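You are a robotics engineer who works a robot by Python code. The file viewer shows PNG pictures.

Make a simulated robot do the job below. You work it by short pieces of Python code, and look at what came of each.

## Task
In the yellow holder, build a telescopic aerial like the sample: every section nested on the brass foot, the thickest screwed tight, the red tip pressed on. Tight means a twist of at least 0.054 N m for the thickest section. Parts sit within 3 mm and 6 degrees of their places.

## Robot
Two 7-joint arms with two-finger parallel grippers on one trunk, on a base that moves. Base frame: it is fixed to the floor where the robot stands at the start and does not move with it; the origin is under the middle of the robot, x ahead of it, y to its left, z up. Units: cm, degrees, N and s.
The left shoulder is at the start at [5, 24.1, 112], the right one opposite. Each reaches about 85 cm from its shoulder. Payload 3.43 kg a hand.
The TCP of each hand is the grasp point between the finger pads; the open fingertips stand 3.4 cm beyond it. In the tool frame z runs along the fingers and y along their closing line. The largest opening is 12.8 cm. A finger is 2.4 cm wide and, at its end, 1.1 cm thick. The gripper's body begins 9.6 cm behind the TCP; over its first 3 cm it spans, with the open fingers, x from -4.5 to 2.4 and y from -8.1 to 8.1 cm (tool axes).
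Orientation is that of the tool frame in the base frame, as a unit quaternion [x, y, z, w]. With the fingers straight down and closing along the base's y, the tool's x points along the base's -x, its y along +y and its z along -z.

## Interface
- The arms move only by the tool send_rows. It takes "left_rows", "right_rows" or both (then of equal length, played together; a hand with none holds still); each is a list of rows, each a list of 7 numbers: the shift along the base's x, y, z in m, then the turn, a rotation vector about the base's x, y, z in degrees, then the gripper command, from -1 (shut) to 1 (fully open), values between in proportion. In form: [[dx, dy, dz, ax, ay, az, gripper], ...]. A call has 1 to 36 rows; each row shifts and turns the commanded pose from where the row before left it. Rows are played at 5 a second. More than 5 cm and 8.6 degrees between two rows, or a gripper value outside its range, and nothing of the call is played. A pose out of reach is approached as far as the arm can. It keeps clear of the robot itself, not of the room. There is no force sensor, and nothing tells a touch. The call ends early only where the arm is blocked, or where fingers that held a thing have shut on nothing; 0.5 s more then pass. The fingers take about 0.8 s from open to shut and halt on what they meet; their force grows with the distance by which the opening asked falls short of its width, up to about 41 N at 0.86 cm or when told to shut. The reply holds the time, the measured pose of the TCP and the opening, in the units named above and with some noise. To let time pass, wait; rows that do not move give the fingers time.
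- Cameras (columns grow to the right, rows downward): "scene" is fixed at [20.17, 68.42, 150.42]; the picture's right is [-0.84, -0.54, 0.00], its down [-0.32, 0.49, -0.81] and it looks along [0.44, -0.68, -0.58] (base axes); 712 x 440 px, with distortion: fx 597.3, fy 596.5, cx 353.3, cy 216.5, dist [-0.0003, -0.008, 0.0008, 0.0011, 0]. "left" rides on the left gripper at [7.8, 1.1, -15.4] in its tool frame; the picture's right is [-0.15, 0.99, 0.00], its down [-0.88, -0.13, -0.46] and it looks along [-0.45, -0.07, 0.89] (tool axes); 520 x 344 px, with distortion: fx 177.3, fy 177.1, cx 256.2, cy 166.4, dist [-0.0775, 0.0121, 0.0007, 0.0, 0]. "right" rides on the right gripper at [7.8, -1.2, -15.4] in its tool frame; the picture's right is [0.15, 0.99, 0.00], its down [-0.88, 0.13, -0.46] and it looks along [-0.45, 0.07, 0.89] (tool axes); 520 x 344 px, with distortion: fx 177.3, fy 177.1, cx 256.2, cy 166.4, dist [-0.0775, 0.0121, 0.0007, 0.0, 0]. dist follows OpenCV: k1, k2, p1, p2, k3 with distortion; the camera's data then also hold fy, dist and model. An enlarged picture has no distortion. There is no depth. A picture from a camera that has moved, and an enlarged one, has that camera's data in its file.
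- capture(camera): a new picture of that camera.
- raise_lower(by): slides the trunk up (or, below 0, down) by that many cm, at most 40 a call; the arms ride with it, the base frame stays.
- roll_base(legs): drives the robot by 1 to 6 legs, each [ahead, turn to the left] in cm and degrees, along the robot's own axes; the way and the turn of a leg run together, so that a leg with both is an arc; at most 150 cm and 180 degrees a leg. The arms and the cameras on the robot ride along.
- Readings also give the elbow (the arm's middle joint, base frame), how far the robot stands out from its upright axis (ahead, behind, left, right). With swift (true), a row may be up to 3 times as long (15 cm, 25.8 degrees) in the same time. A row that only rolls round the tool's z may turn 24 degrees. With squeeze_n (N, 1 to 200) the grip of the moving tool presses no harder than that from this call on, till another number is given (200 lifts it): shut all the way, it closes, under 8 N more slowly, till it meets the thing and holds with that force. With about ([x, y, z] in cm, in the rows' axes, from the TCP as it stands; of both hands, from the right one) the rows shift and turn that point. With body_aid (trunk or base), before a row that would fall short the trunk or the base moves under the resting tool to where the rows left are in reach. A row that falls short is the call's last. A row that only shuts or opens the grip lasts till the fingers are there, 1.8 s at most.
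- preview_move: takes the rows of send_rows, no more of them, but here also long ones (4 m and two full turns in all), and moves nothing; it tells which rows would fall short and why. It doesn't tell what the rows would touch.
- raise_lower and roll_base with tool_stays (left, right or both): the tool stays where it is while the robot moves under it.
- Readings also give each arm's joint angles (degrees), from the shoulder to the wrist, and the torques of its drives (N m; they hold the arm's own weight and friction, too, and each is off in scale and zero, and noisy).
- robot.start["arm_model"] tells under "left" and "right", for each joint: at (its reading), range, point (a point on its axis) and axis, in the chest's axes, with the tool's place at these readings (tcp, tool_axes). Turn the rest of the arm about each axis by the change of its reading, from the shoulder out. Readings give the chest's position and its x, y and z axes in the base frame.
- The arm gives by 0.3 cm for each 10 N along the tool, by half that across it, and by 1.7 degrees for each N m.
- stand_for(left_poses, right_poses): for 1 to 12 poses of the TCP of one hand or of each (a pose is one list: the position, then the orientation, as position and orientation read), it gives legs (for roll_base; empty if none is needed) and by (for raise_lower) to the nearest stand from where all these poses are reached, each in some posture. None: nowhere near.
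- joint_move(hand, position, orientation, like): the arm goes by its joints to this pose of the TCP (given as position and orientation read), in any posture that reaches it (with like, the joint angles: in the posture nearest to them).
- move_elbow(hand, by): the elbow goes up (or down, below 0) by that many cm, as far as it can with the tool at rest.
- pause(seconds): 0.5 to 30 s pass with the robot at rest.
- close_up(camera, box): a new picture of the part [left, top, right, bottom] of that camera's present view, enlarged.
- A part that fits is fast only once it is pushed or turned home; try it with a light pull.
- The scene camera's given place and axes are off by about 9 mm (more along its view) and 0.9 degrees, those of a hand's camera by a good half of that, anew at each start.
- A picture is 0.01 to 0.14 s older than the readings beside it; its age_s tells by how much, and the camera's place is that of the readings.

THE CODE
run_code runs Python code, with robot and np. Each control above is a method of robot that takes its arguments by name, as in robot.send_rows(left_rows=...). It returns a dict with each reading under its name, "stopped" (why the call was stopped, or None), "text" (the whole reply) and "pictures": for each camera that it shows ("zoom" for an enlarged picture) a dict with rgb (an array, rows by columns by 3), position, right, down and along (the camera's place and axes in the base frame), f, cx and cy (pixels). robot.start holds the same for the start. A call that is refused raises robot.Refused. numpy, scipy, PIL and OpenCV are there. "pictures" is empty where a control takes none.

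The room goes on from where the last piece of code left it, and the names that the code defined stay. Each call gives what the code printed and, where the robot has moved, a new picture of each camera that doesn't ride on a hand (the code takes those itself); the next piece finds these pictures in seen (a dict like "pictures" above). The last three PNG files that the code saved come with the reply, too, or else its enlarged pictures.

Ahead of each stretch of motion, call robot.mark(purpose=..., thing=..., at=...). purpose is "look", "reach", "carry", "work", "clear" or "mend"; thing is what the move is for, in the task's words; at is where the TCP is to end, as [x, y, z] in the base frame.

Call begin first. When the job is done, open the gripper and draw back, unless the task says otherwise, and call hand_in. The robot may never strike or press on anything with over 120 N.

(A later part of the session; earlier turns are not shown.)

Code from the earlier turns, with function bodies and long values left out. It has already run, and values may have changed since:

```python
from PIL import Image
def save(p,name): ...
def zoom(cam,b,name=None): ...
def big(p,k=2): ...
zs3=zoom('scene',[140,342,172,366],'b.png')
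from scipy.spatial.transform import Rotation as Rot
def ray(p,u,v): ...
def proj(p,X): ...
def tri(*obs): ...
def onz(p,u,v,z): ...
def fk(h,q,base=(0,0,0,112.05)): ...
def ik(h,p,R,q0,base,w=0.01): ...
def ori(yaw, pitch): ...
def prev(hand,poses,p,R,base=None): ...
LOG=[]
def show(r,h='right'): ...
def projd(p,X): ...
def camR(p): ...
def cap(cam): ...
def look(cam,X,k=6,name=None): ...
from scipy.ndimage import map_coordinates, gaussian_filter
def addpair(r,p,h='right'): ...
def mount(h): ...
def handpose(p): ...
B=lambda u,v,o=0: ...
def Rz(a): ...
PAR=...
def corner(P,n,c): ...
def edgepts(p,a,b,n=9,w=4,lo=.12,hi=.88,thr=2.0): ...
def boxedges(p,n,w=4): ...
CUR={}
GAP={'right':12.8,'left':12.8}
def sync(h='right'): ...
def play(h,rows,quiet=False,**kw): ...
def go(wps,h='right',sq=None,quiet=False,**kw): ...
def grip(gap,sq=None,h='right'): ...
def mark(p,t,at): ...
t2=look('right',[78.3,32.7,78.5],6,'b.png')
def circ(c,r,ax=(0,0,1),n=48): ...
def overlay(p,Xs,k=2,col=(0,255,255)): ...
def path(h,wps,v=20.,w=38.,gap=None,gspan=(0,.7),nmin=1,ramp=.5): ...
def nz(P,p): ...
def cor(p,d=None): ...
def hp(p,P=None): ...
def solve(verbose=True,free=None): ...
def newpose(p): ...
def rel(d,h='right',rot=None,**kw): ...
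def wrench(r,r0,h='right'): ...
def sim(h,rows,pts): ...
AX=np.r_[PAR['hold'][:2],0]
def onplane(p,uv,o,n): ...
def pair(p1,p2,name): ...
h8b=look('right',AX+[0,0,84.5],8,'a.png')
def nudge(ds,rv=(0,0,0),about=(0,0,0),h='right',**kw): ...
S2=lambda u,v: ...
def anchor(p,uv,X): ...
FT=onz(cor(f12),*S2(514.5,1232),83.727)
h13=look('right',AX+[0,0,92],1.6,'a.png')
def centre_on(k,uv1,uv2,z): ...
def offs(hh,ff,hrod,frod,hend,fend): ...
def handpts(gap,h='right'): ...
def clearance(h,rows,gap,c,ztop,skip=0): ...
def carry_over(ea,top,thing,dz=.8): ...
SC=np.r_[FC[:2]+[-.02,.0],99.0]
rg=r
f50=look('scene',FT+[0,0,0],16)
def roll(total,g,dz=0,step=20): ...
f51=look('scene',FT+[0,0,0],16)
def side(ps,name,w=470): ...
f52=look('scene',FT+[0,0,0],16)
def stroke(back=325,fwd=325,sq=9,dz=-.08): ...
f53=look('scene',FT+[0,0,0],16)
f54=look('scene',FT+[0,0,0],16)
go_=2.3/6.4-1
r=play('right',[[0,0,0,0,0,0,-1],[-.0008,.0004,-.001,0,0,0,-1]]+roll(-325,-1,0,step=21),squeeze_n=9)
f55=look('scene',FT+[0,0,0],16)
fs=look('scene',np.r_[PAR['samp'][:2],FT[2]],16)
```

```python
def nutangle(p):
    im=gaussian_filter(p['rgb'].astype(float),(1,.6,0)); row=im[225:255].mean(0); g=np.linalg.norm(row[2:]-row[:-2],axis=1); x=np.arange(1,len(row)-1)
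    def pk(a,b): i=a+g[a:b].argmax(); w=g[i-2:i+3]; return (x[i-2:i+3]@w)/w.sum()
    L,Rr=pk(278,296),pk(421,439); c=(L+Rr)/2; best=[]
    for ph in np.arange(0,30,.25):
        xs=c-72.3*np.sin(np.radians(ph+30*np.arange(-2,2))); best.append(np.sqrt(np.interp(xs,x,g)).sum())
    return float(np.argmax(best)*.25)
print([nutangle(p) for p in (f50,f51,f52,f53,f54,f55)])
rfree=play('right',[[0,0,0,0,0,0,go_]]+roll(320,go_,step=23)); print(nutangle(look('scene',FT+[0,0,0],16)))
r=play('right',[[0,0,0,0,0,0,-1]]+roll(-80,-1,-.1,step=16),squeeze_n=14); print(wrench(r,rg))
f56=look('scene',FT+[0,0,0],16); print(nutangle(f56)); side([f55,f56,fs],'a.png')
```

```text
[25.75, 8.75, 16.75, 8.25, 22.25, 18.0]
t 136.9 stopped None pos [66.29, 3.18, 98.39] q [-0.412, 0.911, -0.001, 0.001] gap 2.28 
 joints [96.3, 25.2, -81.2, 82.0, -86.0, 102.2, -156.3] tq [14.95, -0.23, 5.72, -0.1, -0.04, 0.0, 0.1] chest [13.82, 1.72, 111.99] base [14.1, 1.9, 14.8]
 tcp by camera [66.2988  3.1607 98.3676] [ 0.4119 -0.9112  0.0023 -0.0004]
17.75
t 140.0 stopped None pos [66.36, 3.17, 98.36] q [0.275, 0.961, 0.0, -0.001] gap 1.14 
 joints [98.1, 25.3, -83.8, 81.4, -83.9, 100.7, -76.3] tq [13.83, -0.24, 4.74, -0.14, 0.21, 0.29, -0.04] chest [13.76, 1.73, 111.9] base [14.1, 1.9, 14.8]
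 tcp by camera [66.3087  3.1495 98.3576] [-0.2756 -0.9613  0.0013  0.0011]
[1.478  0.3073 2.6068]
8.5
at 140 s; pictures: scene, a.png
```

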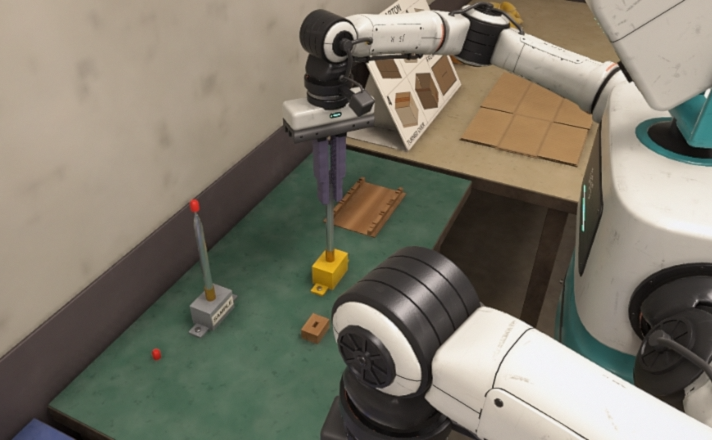

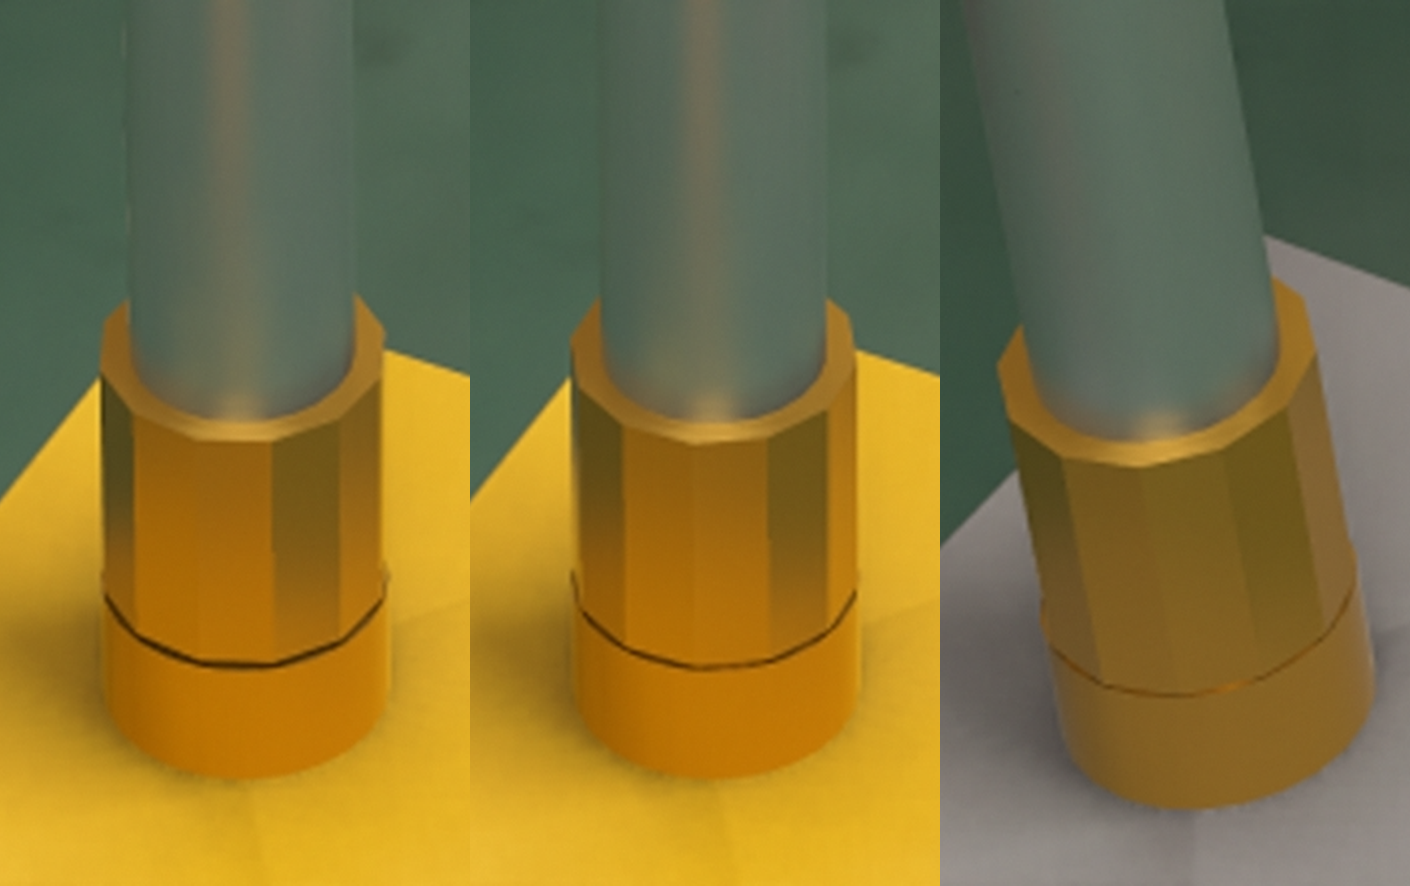

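```python
print('j7 free',np.mean([l['right_joint torques'][6] for l in LOG]),np.std([l['right_joint torques'][6] for l in LOG]))
ph=nutangle(f56); pics=[f56]
for i in range(7):
    r=play('right',[[0,0,0,0,0,-10,-1]]*2,quiet=True); p=look('scene',FT+[0,0,0],16); pics.append(p); p2=nutangle(p); d=(p2-ph+4)%30-4; ph=p2
    print(i,'nut moved',d,'j7',r['right_joint angles'][6],'tq',r['right_joint torques'],'gap',r['right_finger_gap'],r['stopped'])
    if d<13 or abs(r['right_joint torques'][6])>.2: break
side([pics[0],pics[-1],fs],'a.png')
```

```text
j7 free 0.00912280701754386 0.04585563547047793
0 nut moved 16.75 j7 -56.2 tq [13.38, -0.36, 5.25, 0.08, 0.17, 0.31, 0.08] gap 1.14 None
1 nut moved 22.25 j7 -36.1 tq [14.06, -0.46, 4.96, -0.44, 0.07, 0.19, 0.03] gap 1.14 None
2 nut moved 21.5 j7 -16.2 tq [15.03, 0.32, 5.35, -0.21, 0.34, 0.35, 0.09] gap 1.14 None
3 nut moved 16.0 j7 3.6 tq [15.28, -0.03, 5.61, -0.27, 0.17, 0.3, 0.13] gap 1.14 None
4 nut moved 11.75 j7 23.6 tq [13.49, -1.28, 4.93, -0.47, 0.28, 0.15, -0.04] gap 1.2 None
at 145 s; pictures: scene, a.png
```

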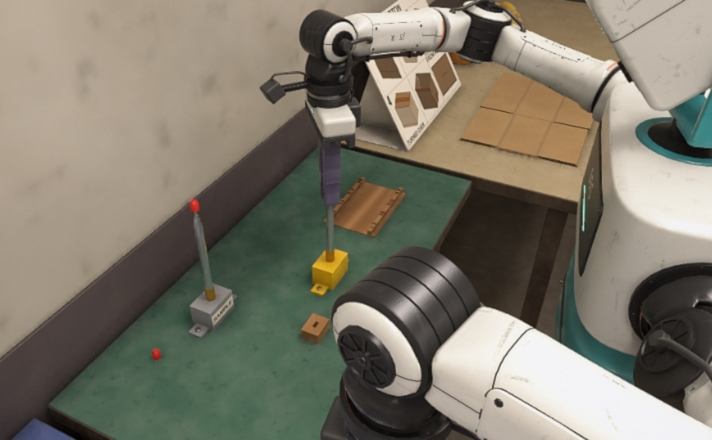

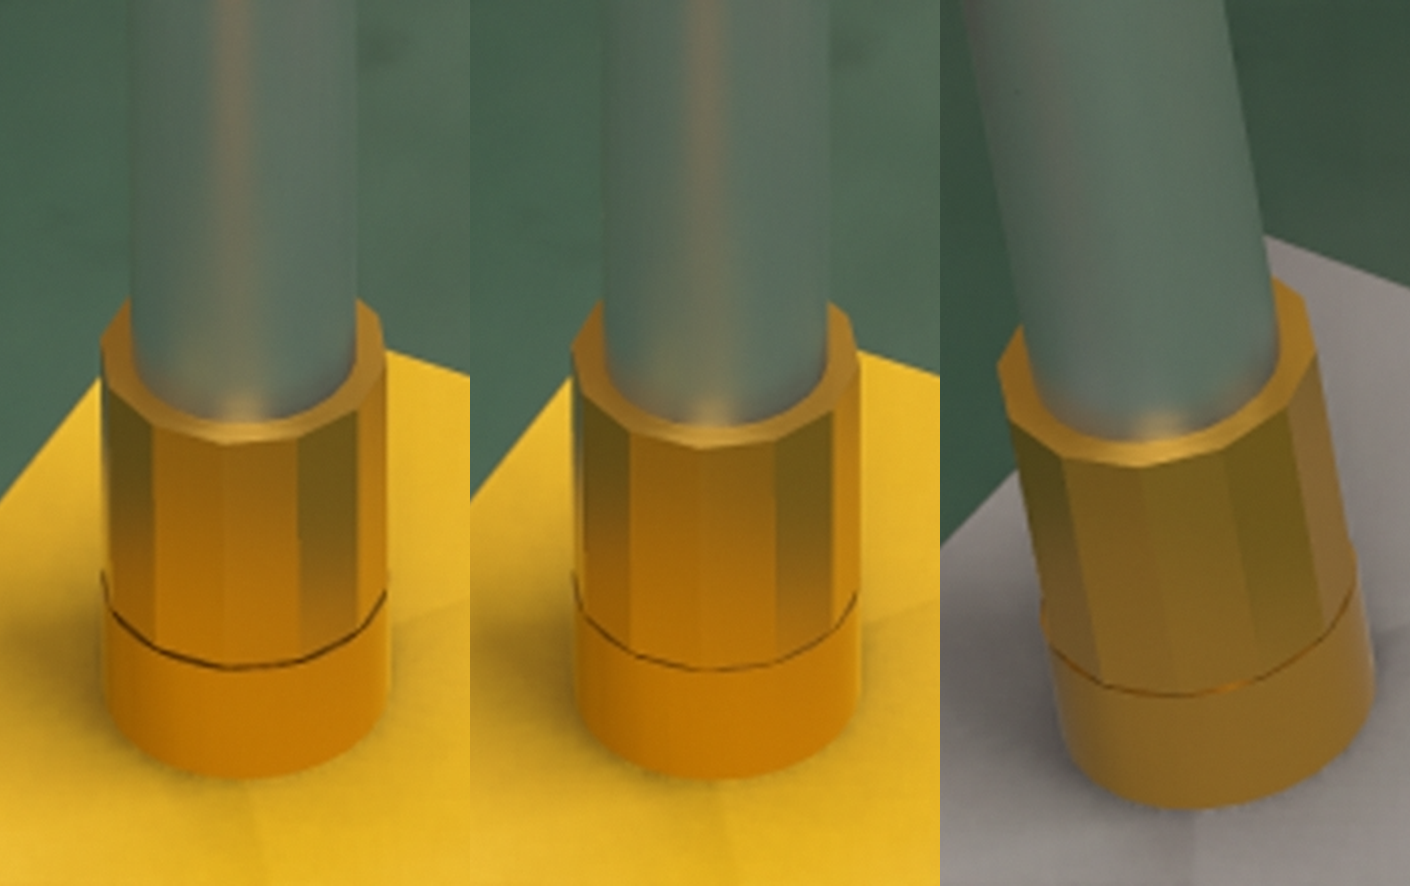

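```python
tq=[]
for i in range(4):
    r=play('right',[[0,0,0,0,0,-3,-1]]*2,quiet=True,squeeze_n=22); p=look('scene',FT+[0,0,0],16); pics.append(p); p2=nutangle(p); d=(p2-ph+10)%30-10; ph=p2; tq.append(r['right_joint torques'][6])
    print(i,'nut moved',d,'j7',r['right_joint angles'][6],'tq',r['right_joint torques'],'gap',r['right_finger_gap'],r['stopped'])
    if tq[-1]>.24 or (len(tq)>1 and np.mean(tq[-2:])>.17): break
side([pics[-len(tq)-1],pics[-1],fs],'a.png'); h31=look('right',SC+[0,0,-4],5,'b.png')
```

```text
0 nut moved 0.0 j7 29.4 tq [13.83, -0.5, 4.76, -0.96, 0.12, 0.09, 0.08] gap 1.21 None
1 nut moved -1.25 j7 35.6 tq [14.14, -1.18, 4.85, -0.9, 0.13, 0.1, 0.08] gap 1.2 None
2 nut moved 1.25 j7 41.6 tq [13.75, -1.02, 4.73, -0.8, 0.35, -0.1, 0.05] gap 1.13 None
3 nut moved 2.0 j7 47.5 tq [14.15, -1.0, 4.76, -0.48, 0.21, -0.07, 0.2] gap 1.14 None
at 149 s; pictures: scene, a.png, b.png
```

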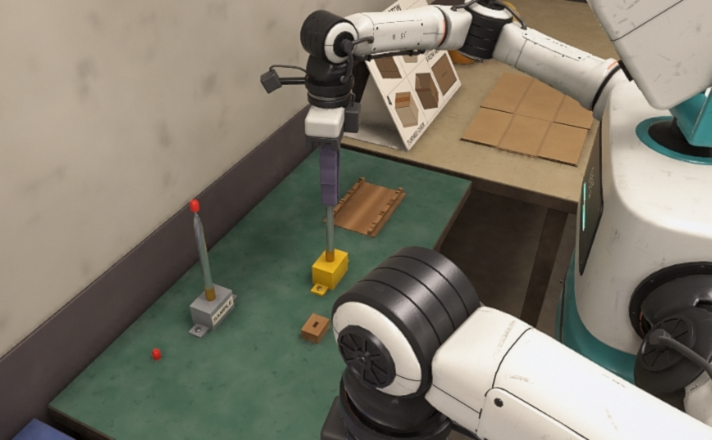

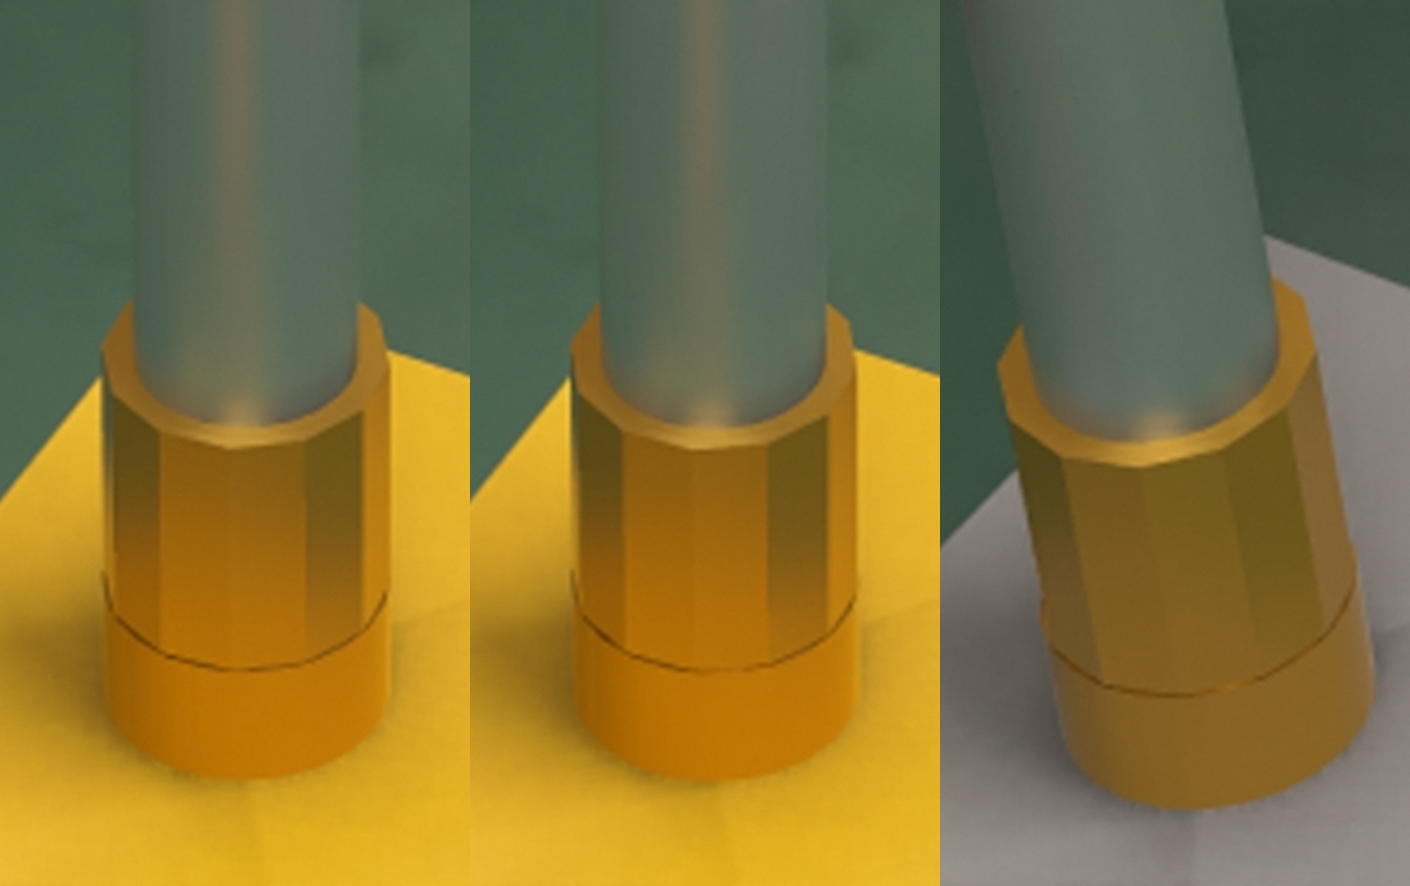

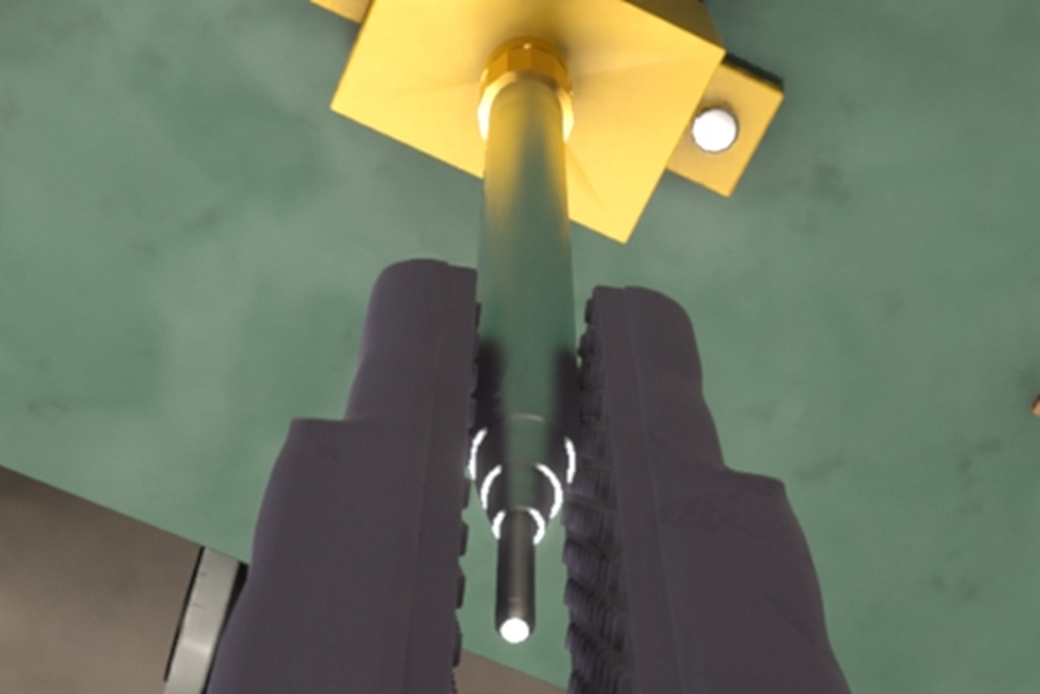

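```python
tq2=[]
for i in range(4):
    r=robot.pause(seconds=.5); tq2.append(r['right_joint torques'][6])
print(tq2,np.mean(tq2+[tq[-1]]),r['right_finger_gap'])
```

```text
[0.13, 0.2, 0.17, 0.15] 0.17 1.13
at 151 s; pictures: scene
```

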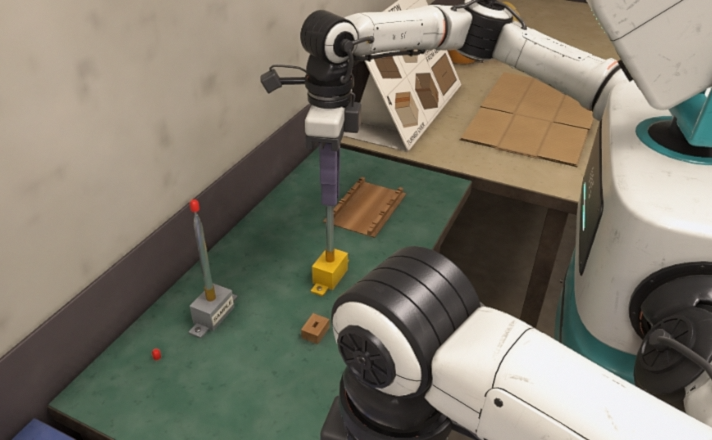

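```python
sync('right'); p,R=CUR['right']; az=Rz(288)@[1,0,0]
Rw=Rot.from_rotvec(np.cross([0,0,1],az)*np.radians(25))*R; pw=np.r_[SC[:2],99]+az*15; print(Rw.apply([0,0,1]),pw,R.apply([1,0,0]))
GAP['right']=3.6
rows,_=path('right',[(p-R.apply([3.5,0,0])+[0,0,.3],None,8),(p-R.apply([4,0,0])+az*5+[0,0,.5],None,14),(pw,Rw)])
rows=[[0,0,0,0,0,0,3.6/6.4-1]]+rows
c,_=clearance('right',rows,3.6,SC,100.6); tx=robot.preview_move(right_rows=rows)['text']; print(c,tx)
assert tx=='every row is in reach' and c.min()>1.6
mark('clear','thickest section',pw); r=play('right',rows)
RT=np.r_[SC[:2],100.58]
h32=look('right',RT+[0,0,-9],1.6,'a.png'); h33=look('right',RT+[0,0,-1],5); f57=look('scene',RT+[0,0,-1],12); pair(h33,f57,'b.png')
f58=look('scene',FT+[0,0,0],16); side([pics[-1],f58,fs],'c.png'); print(nutangle(pics[-1]),nutangle(f58))
```

```text
[-0.1306  0.4052 -0.9049] [ 70.952  -11.0707  99.    ] [0.9096 0.4155 0.0014]
[ 2.   1.8  1.8  2.2  2.7  3.2  4.4  6.5  8.7 10.2 10.8] every row is in reach
t 154.1 stopped None pos [70.89, -11.09, 98.57] q [0.953, 0.206, -0.024, -0.219] gap 3.58 
 joints [91.6, 52.5, -77.8, 77.7, -68.3, 93.4, 18.9] tq [14.33, -1.08, 5.8, 0.25, 0.26, -0.21, 0.07] chest [13.85, 1.86, 112.04] base [14.1, 1.9, 14.8]
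 tcp by camera [ 70.8999 -11.0588  98.5447] [-0.9534 -0.2058  0.0249  0.2191]
8.75 4.25
at 154 s; pictures: scene, a.png, b.png, c.png
```

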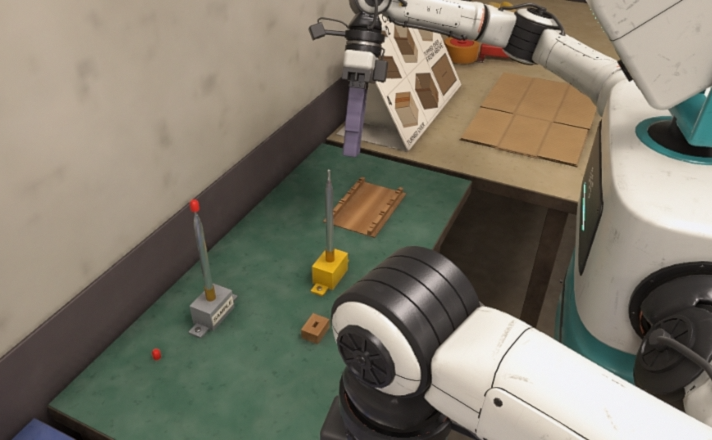

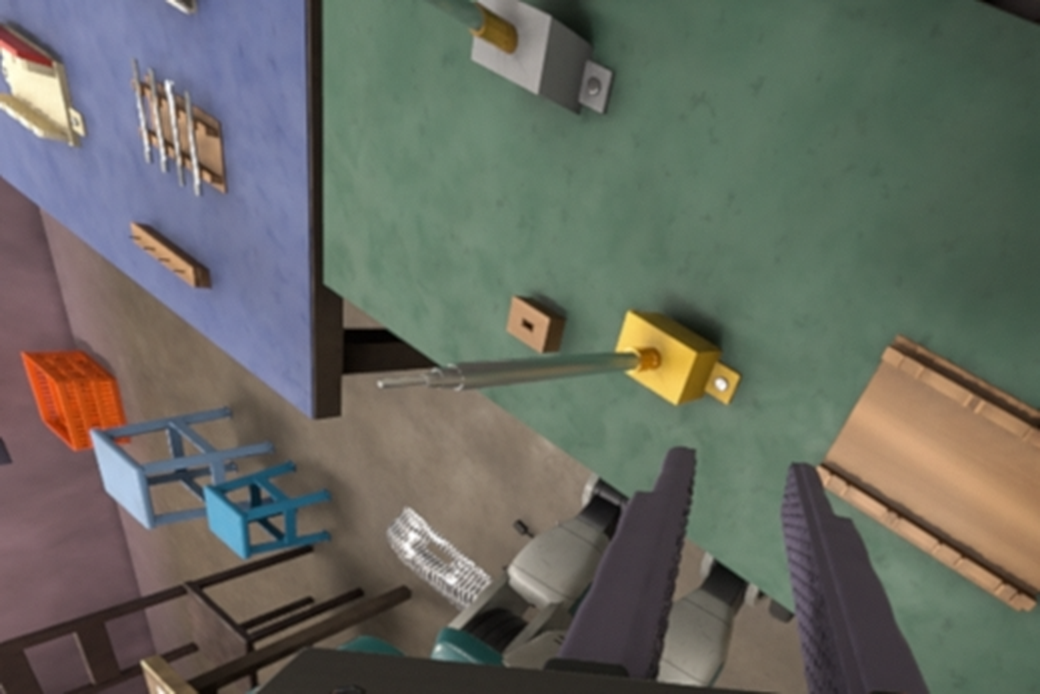

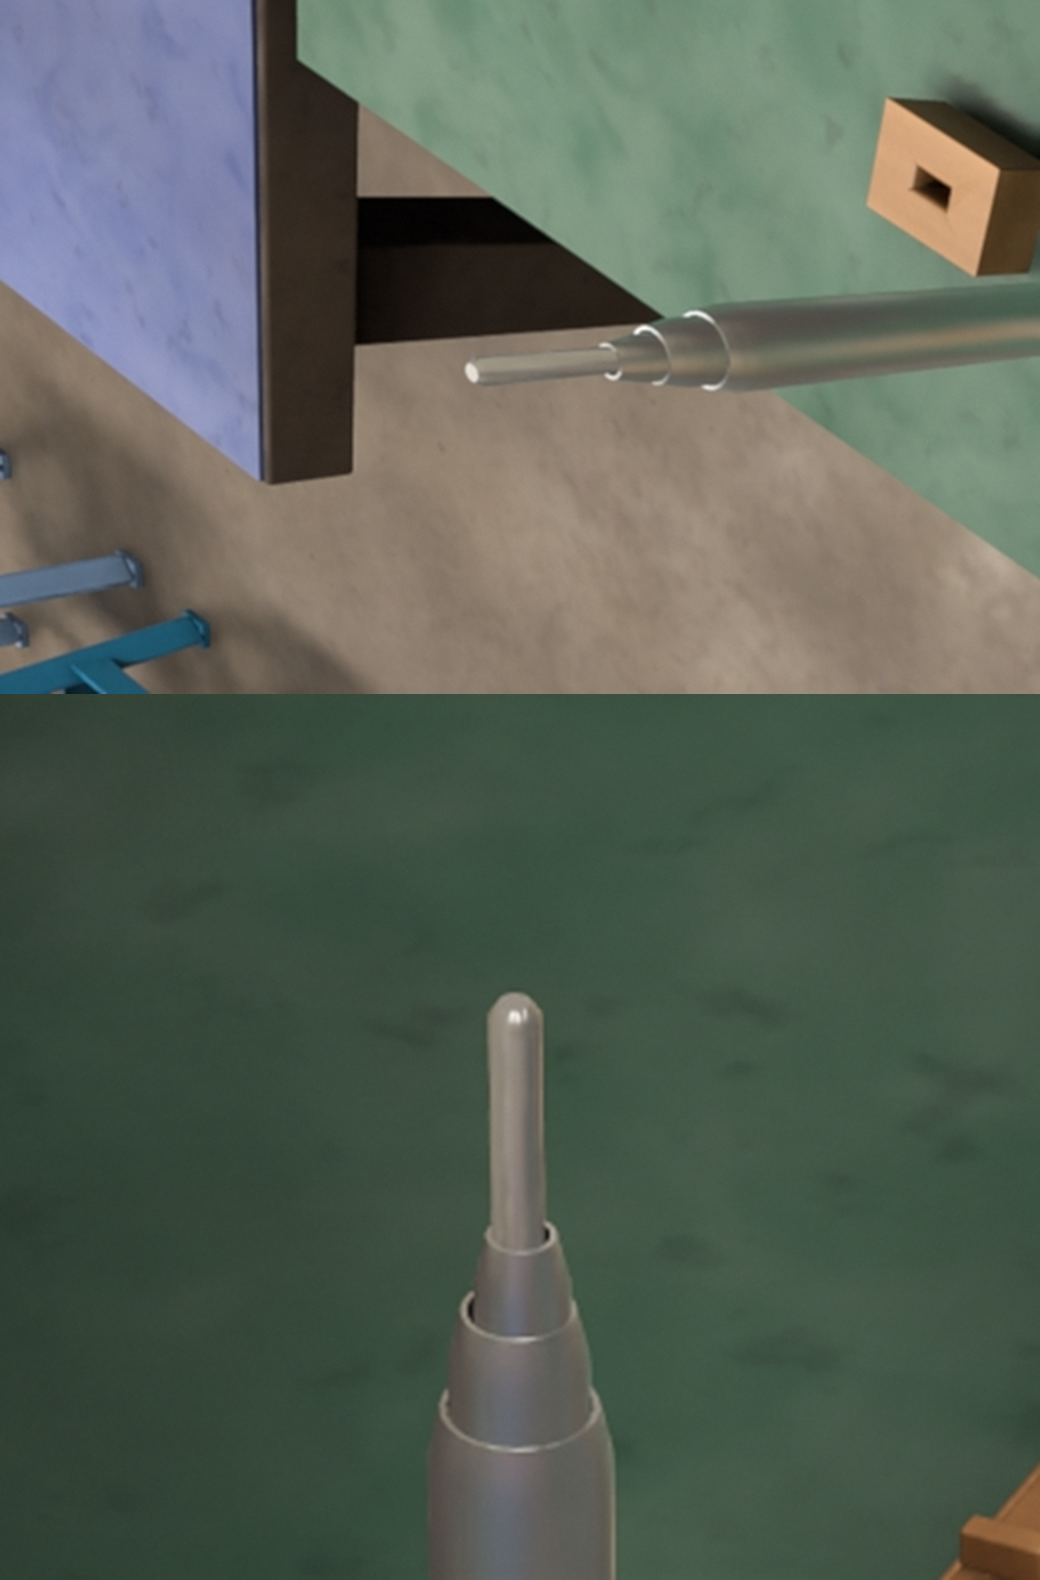

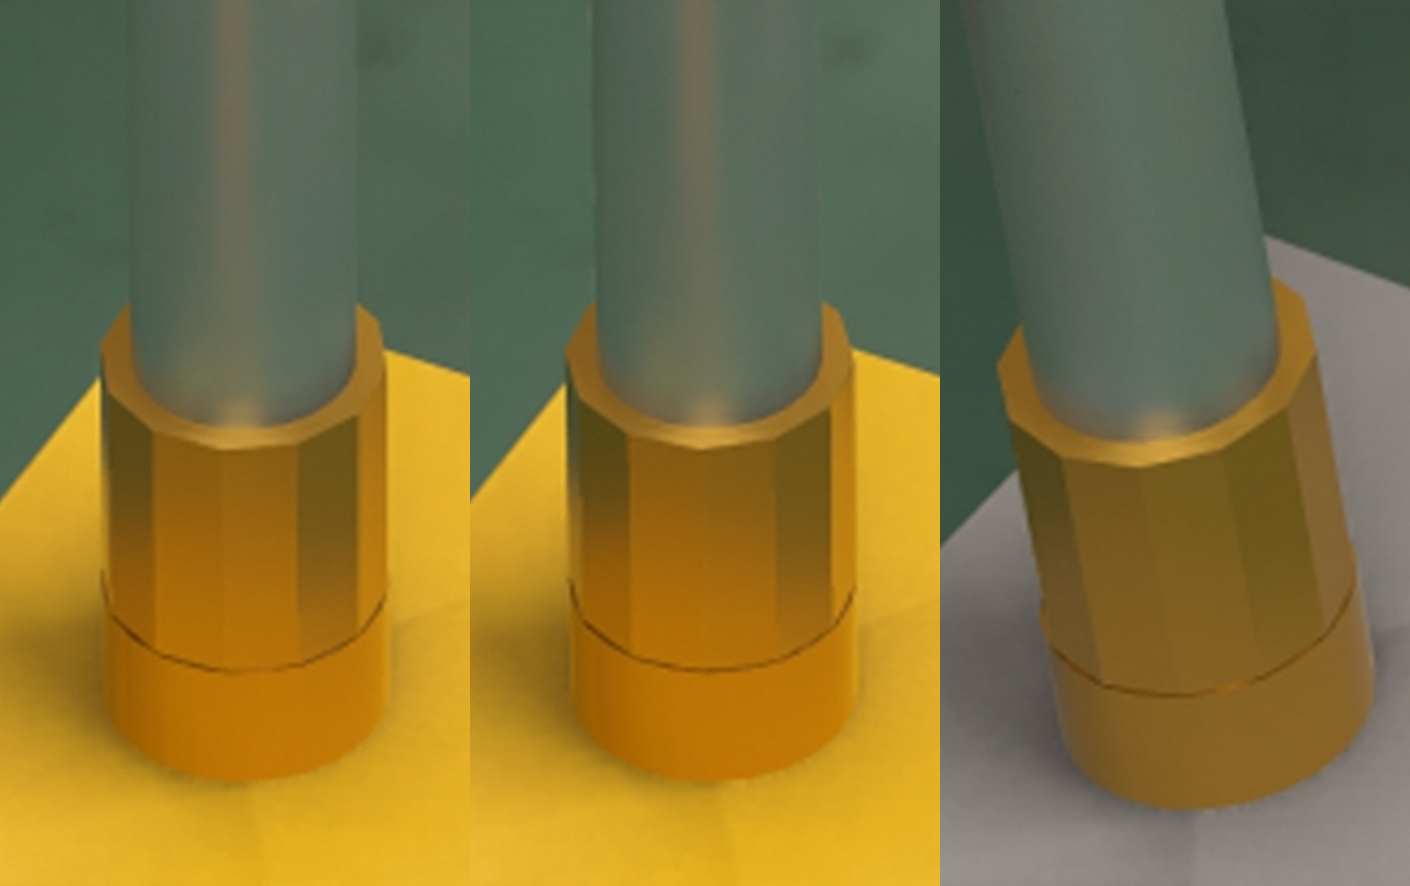

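```python
pl=sync('left'); p,R=CUR['left']; print(p,R.as_quat())
la=look('left',p+R.apply([0,-6.4,3.4]),6); lb=look('left',p+R.apply([0,6.4,3.4]),6)
Image.fromarray(np.vstack([np.array(big(la)),np.array(big(lb))])).save('a.png'); big(pl).save('b.png')
TP=tri((cor(zs3),345,168),(cor(t2),*B(553,352)),(cor(h8b),*B(814,601))); print('tip',TP,PAR['T']); TP=TP[0]
print('sign',onz(cor(h13),*B(834,181),78),onz(cor(h13),*B(875,212),78),ray(cor(h13),*B(680,349)))
for pit,y1,y2 in ((40,0,-15),(35,0,-15),(45,0,-15),(40,0,0)):
    R1=ori(y1,pit); R2=ori(y2,pit); g=np.r_[TP[:2],78.15]-R1.apply([1.2,0,3.4]); q=RT+[0,0,1]-R2.apply([1.2,0,3.4])
    print(pit,y1,y2,prev('left',[(g+[-3,0,6],R1),(g,R1),(g+[-2,0,5],R1),(q+[-2,6,1.5],R2),(q,R2),(q-[0,0,3],R2)],p,R))
```

```text
[ 29.8446  48.3612 104.3671] [-0.1275  0.9918  0.0003 -0.0004]
tip (array([78.2026, 33.1553, 79.3597]), [0.029, 0.03, 0.06]) [77.9232]
sign [61.8132 64.2399 78.    ] [ 56.7103 106.9673  78.    ] (array([ 56.341 , -12.8623,  87.0953]), array([0.2466, 0.9466, 0.2078]))
40 0 -15 every row is in reach
35 0 -15 every row is in reach
45 0 -15 every row is in reach
40 0 0 every row is in reach
at 154 s; pictures: scene, a.png, b.png
```

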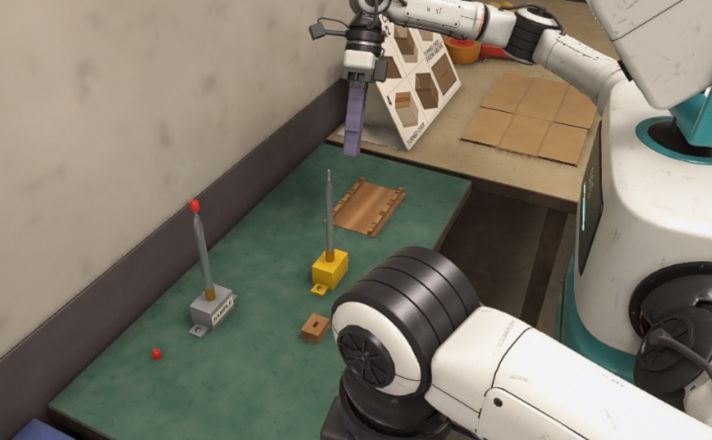

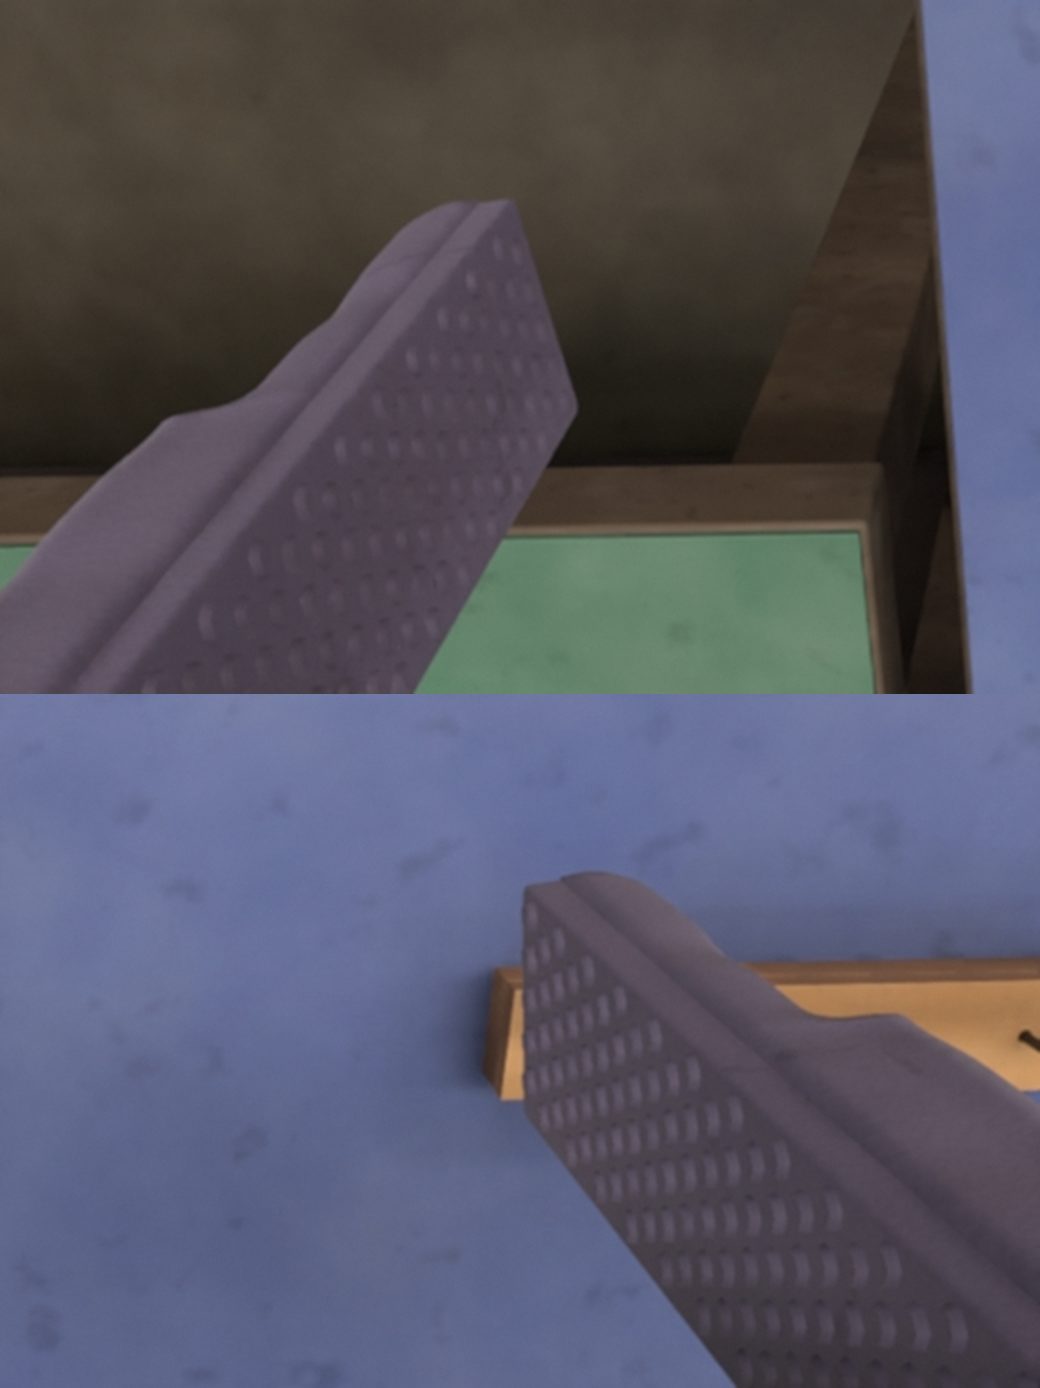

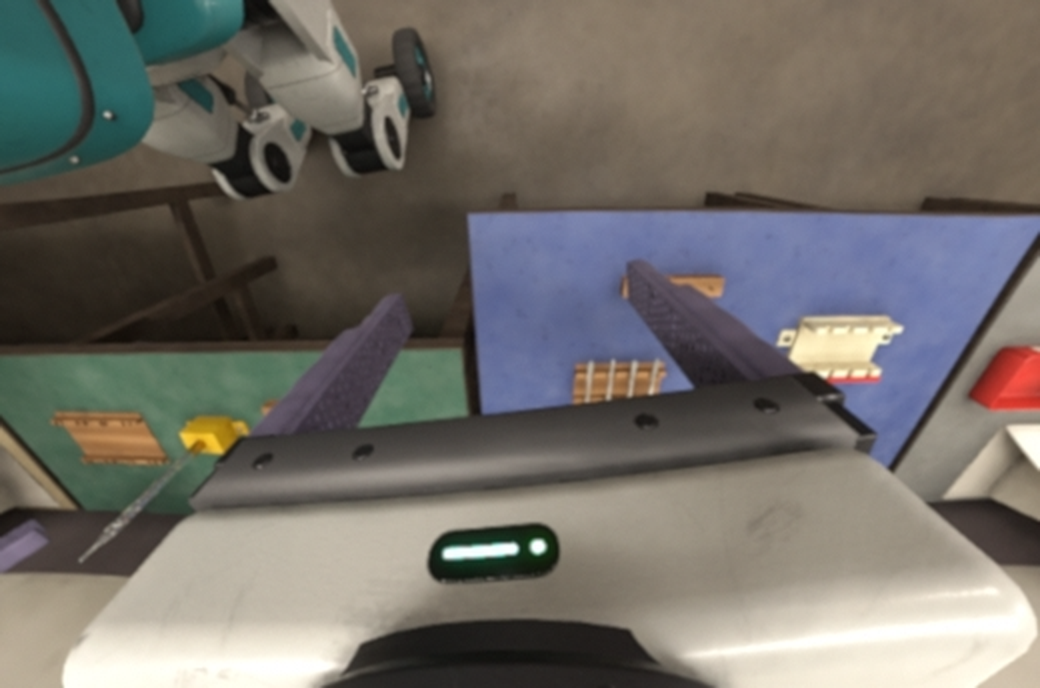

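```python
lh0=look('left',AX+[0,0,81],6)
PIT=38; R1=ori(0,PIT); g=np.r_[TP[:2],78.15]-R1.apply([1.2,0,3.4])
rows,_=path('left',[(g+[-6,0,8],R1),(g+[-1.2,0,2.2],R1,10)],v=22,gap=3.0)
c,zm=clearance('left',rows,3,PAR['samp'],101.4); tx=robot.preview_move(left_rows=rows)['text']; print(c,zm,tx)
assert tx=='every row is in reach' and c.min()>4
mark('reach','red tip',g); r=play('left',rows); print(r['left_elbow'],r['right_position'])
big(r['pic']).save('a.png'); l1=look('left',TP,5); f59=look('scene',TP+[-1,0,1],10); pair(l1,f59,'b.png')
ls1=look('left',np.r_[PAR['samp'][:2],81],3.5); Image.fromarray(np.vstack([np.array(big(lh0)),np.array(big(ls1))])).save('c.png')
```

```text
[46.3 44.1 40.7 37.1 33.4 29.8 26.2 22.6 19.1 15.5 12.2  9.6  7.8  6.6  5.6  5.   4.8] 80.3 left hand would fall short: row 12, 13, 14, 15, 16, 17 (row 12: joint 1, 2 at its end (1 is at the shoulder); short by 0.3 cm and 0.0 degrees; another posture of the arm reaches the last pose; with body_aid the robot looks for a place from which the rows are in reach)
Traceback (most recent call last):
  File "code71", line 5, in <module>
    assert tx=='every row is in reach' and c.min()>4
           ^^^^^^^^^^^^^^^^^^^^^^^^^^^^^^^^^^^^^^^^^
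AssertionError
at 154 s; pictures: scene, 428_zoom.png
```

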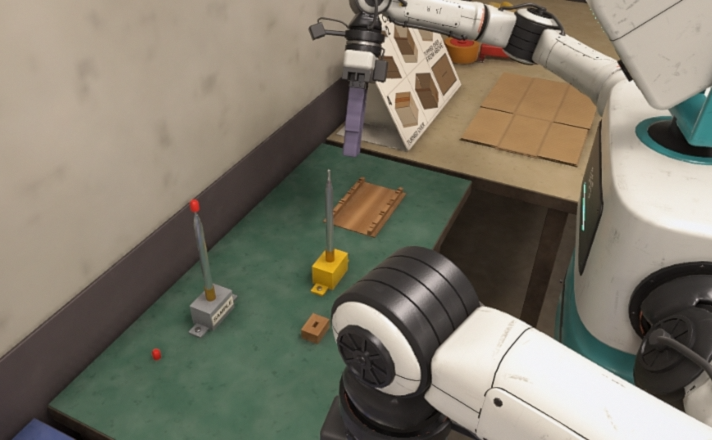

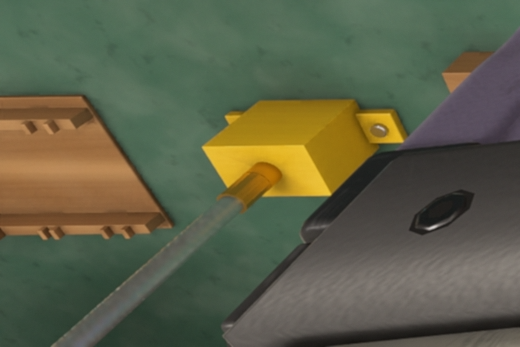

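```python
p,R=CUR['left']
for PIT in (38,42):
  R1=ori(-4,PIT); g=np.r_[TP[:2],78.15]-R1.apply([1.2,0,3.4]); R2=ori(-15,PIT); q=RT+[0,0,1]-R2.apply([1.2,0,3.4])
  for mid in ([42,45,95],[48,43,93],[55,40,92]):
    for pm in (25,PIT):
        rows,_=path('left',[(mid,ori(8,pm)),(g+[-6,0,7],R1),(g+[-1.2,0,2.2],R1,10)],v=22,gap=3.0)
        ext=[[.012,0,-.022,0,0,0,0],[-.03,0,.06,0,0,0,0],[*map(float,(q-g-[-3,0,6])/100),0,0,-11,0]]
        print(PIT,mid,pm,len(rows),robot.preview_move(left_rows=rows+ext)['text'][:110])
BASE=(13.8,1.8,14.7,112)
q0=np.array(r['left_joint angles']); q1,e=ik('left',g+[-4,0,6],R1,np.array([55,35,-50,70,-110,60,-120.]),BASE); print(q0,q1,e,fk('left',q1,BASE)[2][3])
```

```text
38 [42, 45, 95] 25 17 left hand would fall short: row 13, 14, 15, 16, 17, 18, 19, 20 (row 13: joint 1, 2 at its end (1 is at the sho
38 [42, 45, 95] 38 19 every row is in reach
38 [48, 43, 93] 25 17 left hand would fall short: row 13, 14, 15, 16, 17, 18, 19, 20 (row 13: joint 1, 2 at its end (1 is at the sho
38 [48, 43, 93] 38 17 left hand would fall short: row 13, 14, 15, 16, 17, 18, 19, 20 (row 13: joint 1, 2 at its end (1 is at the sho
38 [55, 40, 92] 25 17 left hand would fall short: row 13, 14, 15, 16, 17, 18, 19, 20 (row 13: joint 1, 2 at its end (1 is at the sho
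38 [55, 40, 92] 38 17 left hand would fall short: row 13, 14, 15, 16, 17, 18, 19, 20 (row 13: joint 1, 2 at its end (1 is at the sho
42 [42, 45, 95] 25 17 left hand would fall short: row 13, 14, 15, 16, 17, 18, 19, 20 (row 13: joint 1, 2 at its end (1 is at the sho
42 [42, 45, 95] 42 19 left hand would fall short: row 7 (row 7: joint 4 at its end (1 is at the shoulder); short by 1.0 cm and 2.0 d
42 [48, 43, 93] 25 17 left hand would fall short: row 13, 14, 15, 16, 17, 18, 19, 20 (row 13: joint 1, 2 at its end (1 is at the sho
42 [48, 43, 93] 42 18 every row is in reach
42 [55, 40, 92] 25 17 left hand would fall short: row 13, 14, 15, 16, 17, 18, 19, 20 (row 13: joint 1, 2 at its end (1 is at the sho
42 [55, 40, 92] 42 17 left hand would fall short: row 13, 14, 15, 16, 17, 18, 19, 20 (row 13: joint 1, 2 at its end (1 is at the sho
[  30.1  120.7  -13.2  124.   -57.1   91.  -157.4] [  68.1902   38.1392  -71.263    90.4741 -130.0645   59.     -144.3235] 0.0020296890379446104 [ 31.2021  49.5584 103.1095]
at 154 s; pictures: scene
```

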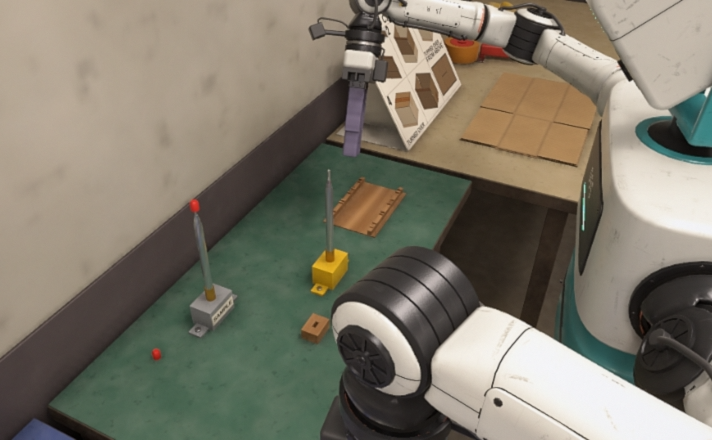

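```python
PIT=38; R1=ori(-5,PIT); g=np.r_[TP[:2],78.15]-R1.apply([1.2,0,3.4]); pj=g+[-8,.7,9]
q1,e=ik('left',pj,R1,np.array([65,45,-60,95,-120,65,-145.]),BASE); print(q1,e)
HPn=handpts(12.8)
for s in np.linspace(0,1,11):
    P,R_,pts=fk('left',q0+(q1-q0)*s,BASE); H=P+HPn@R_.T
    print(round(s,1),P.round(1),'elbow',pts[3].round(0),'hand ymax',H[:,1].max().round(1),'xmax',H[:,0].max().round(1),'zmin',H[:,2].min().round(1),'sample',np.linalg.norm(H[:,:2]-PAR['samp'][:2],axis=1).min().round(1))
```

```text
[  67.8995   42.1164  -64.9781   97.8957 -124.8769   68.9142 -147.2887] 3.1219016594572207e-06
0.0 [ 29.7  48.4 104.3] elbow [ -0.  51. 126.] hand ymax 57.5 xmax 36.2 zmin 100.9 sample 45.5
0.1 [ 32.6  50.3 102.3] elbow [  1.  53. 123.] hand ymax 59.9 xmax 38.3 zmin 98.4 sample 44.7
0.2 [ 35.9  51.6 100. ] elbow [  2.  55. 119.] hand ymax 61.6 xmax 40.7 zmin 95.7 sample 43.5
0.3 [39.5 52.2 97.7] elbow [  4.  56. 115.] hand ymax 62.5 xmax 43.6 zmin 93.0 sample 40.9
0.4 [43.4 52.  95.4] elbow [  7.  57. 112.] hand ymax 62.5 xmax 47.6 zmin 90.5 sample 37.5
0.5 [47.7 51.  93.3] elbow [ 10.  57. 109.] hand ymax 61.5 xmax 51.7 zmin 88.4 sample 33.6
0.6 [52.1 49.1 91.6] elbow [ 14.  57. 107.] hand ymax 59.5 xmax 56.0 zmin 86.7 sample 29.1
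0.7 [56.6 46.4 90.5] elbow [ 18.  56. 105.] hand ymax 56.6 xmax 60.2 zmin 85.7 sample 24.1
0.8 [61.  42.9 89.9] elbow [ 22.  55. 104.] hand ymax 52.8 xmax 64.3 zmin 85.4 sample 18.7
0.9 [65.2 38.8 89.9] elbow [ 26.  53. 104.] hand ymax 48.1 xmax 68.1 zmin 85.9 sample 12.9
1.0 [69.1 34.  90.6] elbow [ 30.  51. 104.] hand ymax 43.2 xmax 72.7 zmin 87.1 sample 7.2
at 154 s; pictures: none, as the robot has not moved
```

```python
mark('reach','red tip',g)
r=robot.joint_move(hand='left',position=[float(x) for x in pj],orientation=[float(x) for x in R1.as_quat()],like=[float(x) for x in q1]); LOG.append(r); show(r,'left'); sync('left')
assert not r['stopped'] and np.linalg.norm(CUR['left'][0]-pj)<1
rows,_=path('left',[(g+[-1.2,.1,2.2],R1,10)],gap=3.0,gspan=(0,.6))
c,zm=clearance('left',rows,3,PAR['samp'],101.4); tx=robot.preview_move(left_rows=rows)['text']; print(c,zm,tx)
assert tx=='every row is in reach' and c.min()>4
r=play('left',rows); print(r['left_elbow'],r['right_position'])
big(r['pic']).save('a.png'); l1=look('left',TP,5); f59=look('scene',TP+[-1,0,1],10); pair(l1,f59,'b.png')
ls1=look('left',np.r_[PAR['samp'][:2],81],3.5); Image.fromarray(np.vstack([np.array(big(lh0)),np.array(big(ls1))])).save('c.png')
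```

```text
t 157.3 stopped None pos [68.99, 33.96, 90.48] q [0.039, 0.945, -0.014, 0.324] gap 12.82 
 joints [68.2, 42.3, -65.5, 97.9, -124.9, 68.8, -146.7] tq [13.18, 1.41, 7.28, 1.6, -0.29, -0.62, 0.0] chest [13.84, 1.87, 112.03] base [14.1, 1.9, 14.8]
[10.4 10.   9.5  8.6  7.4  6.4  5.9  5.6] 80.3 every row is in reach
t 159.4 stopped None pos [75.96, 33.27, 83.97] q [0.044, 0.944, -0.013, 0.326] gap 3.0 
 joints [66.5, 30.4, -68.9, 76.2, -127.3, 58.1, -154.4] tq [15.89, 1.24, 6.57, 2.12, -0.27, -0.55, 0.1] chest [13.84, 1.86, 112.03] base [14.1, 1.9, 14.8]
 tcp by camera [76.0034 33.309  83.8863] [-0.0439 -0.9445  0.0129 -0.3254]
[33.85, 46.47, 101.47] [70.89, -11.08, 98.62]
at 159 s; pictures: scene, a.png, b.png, c.png
```

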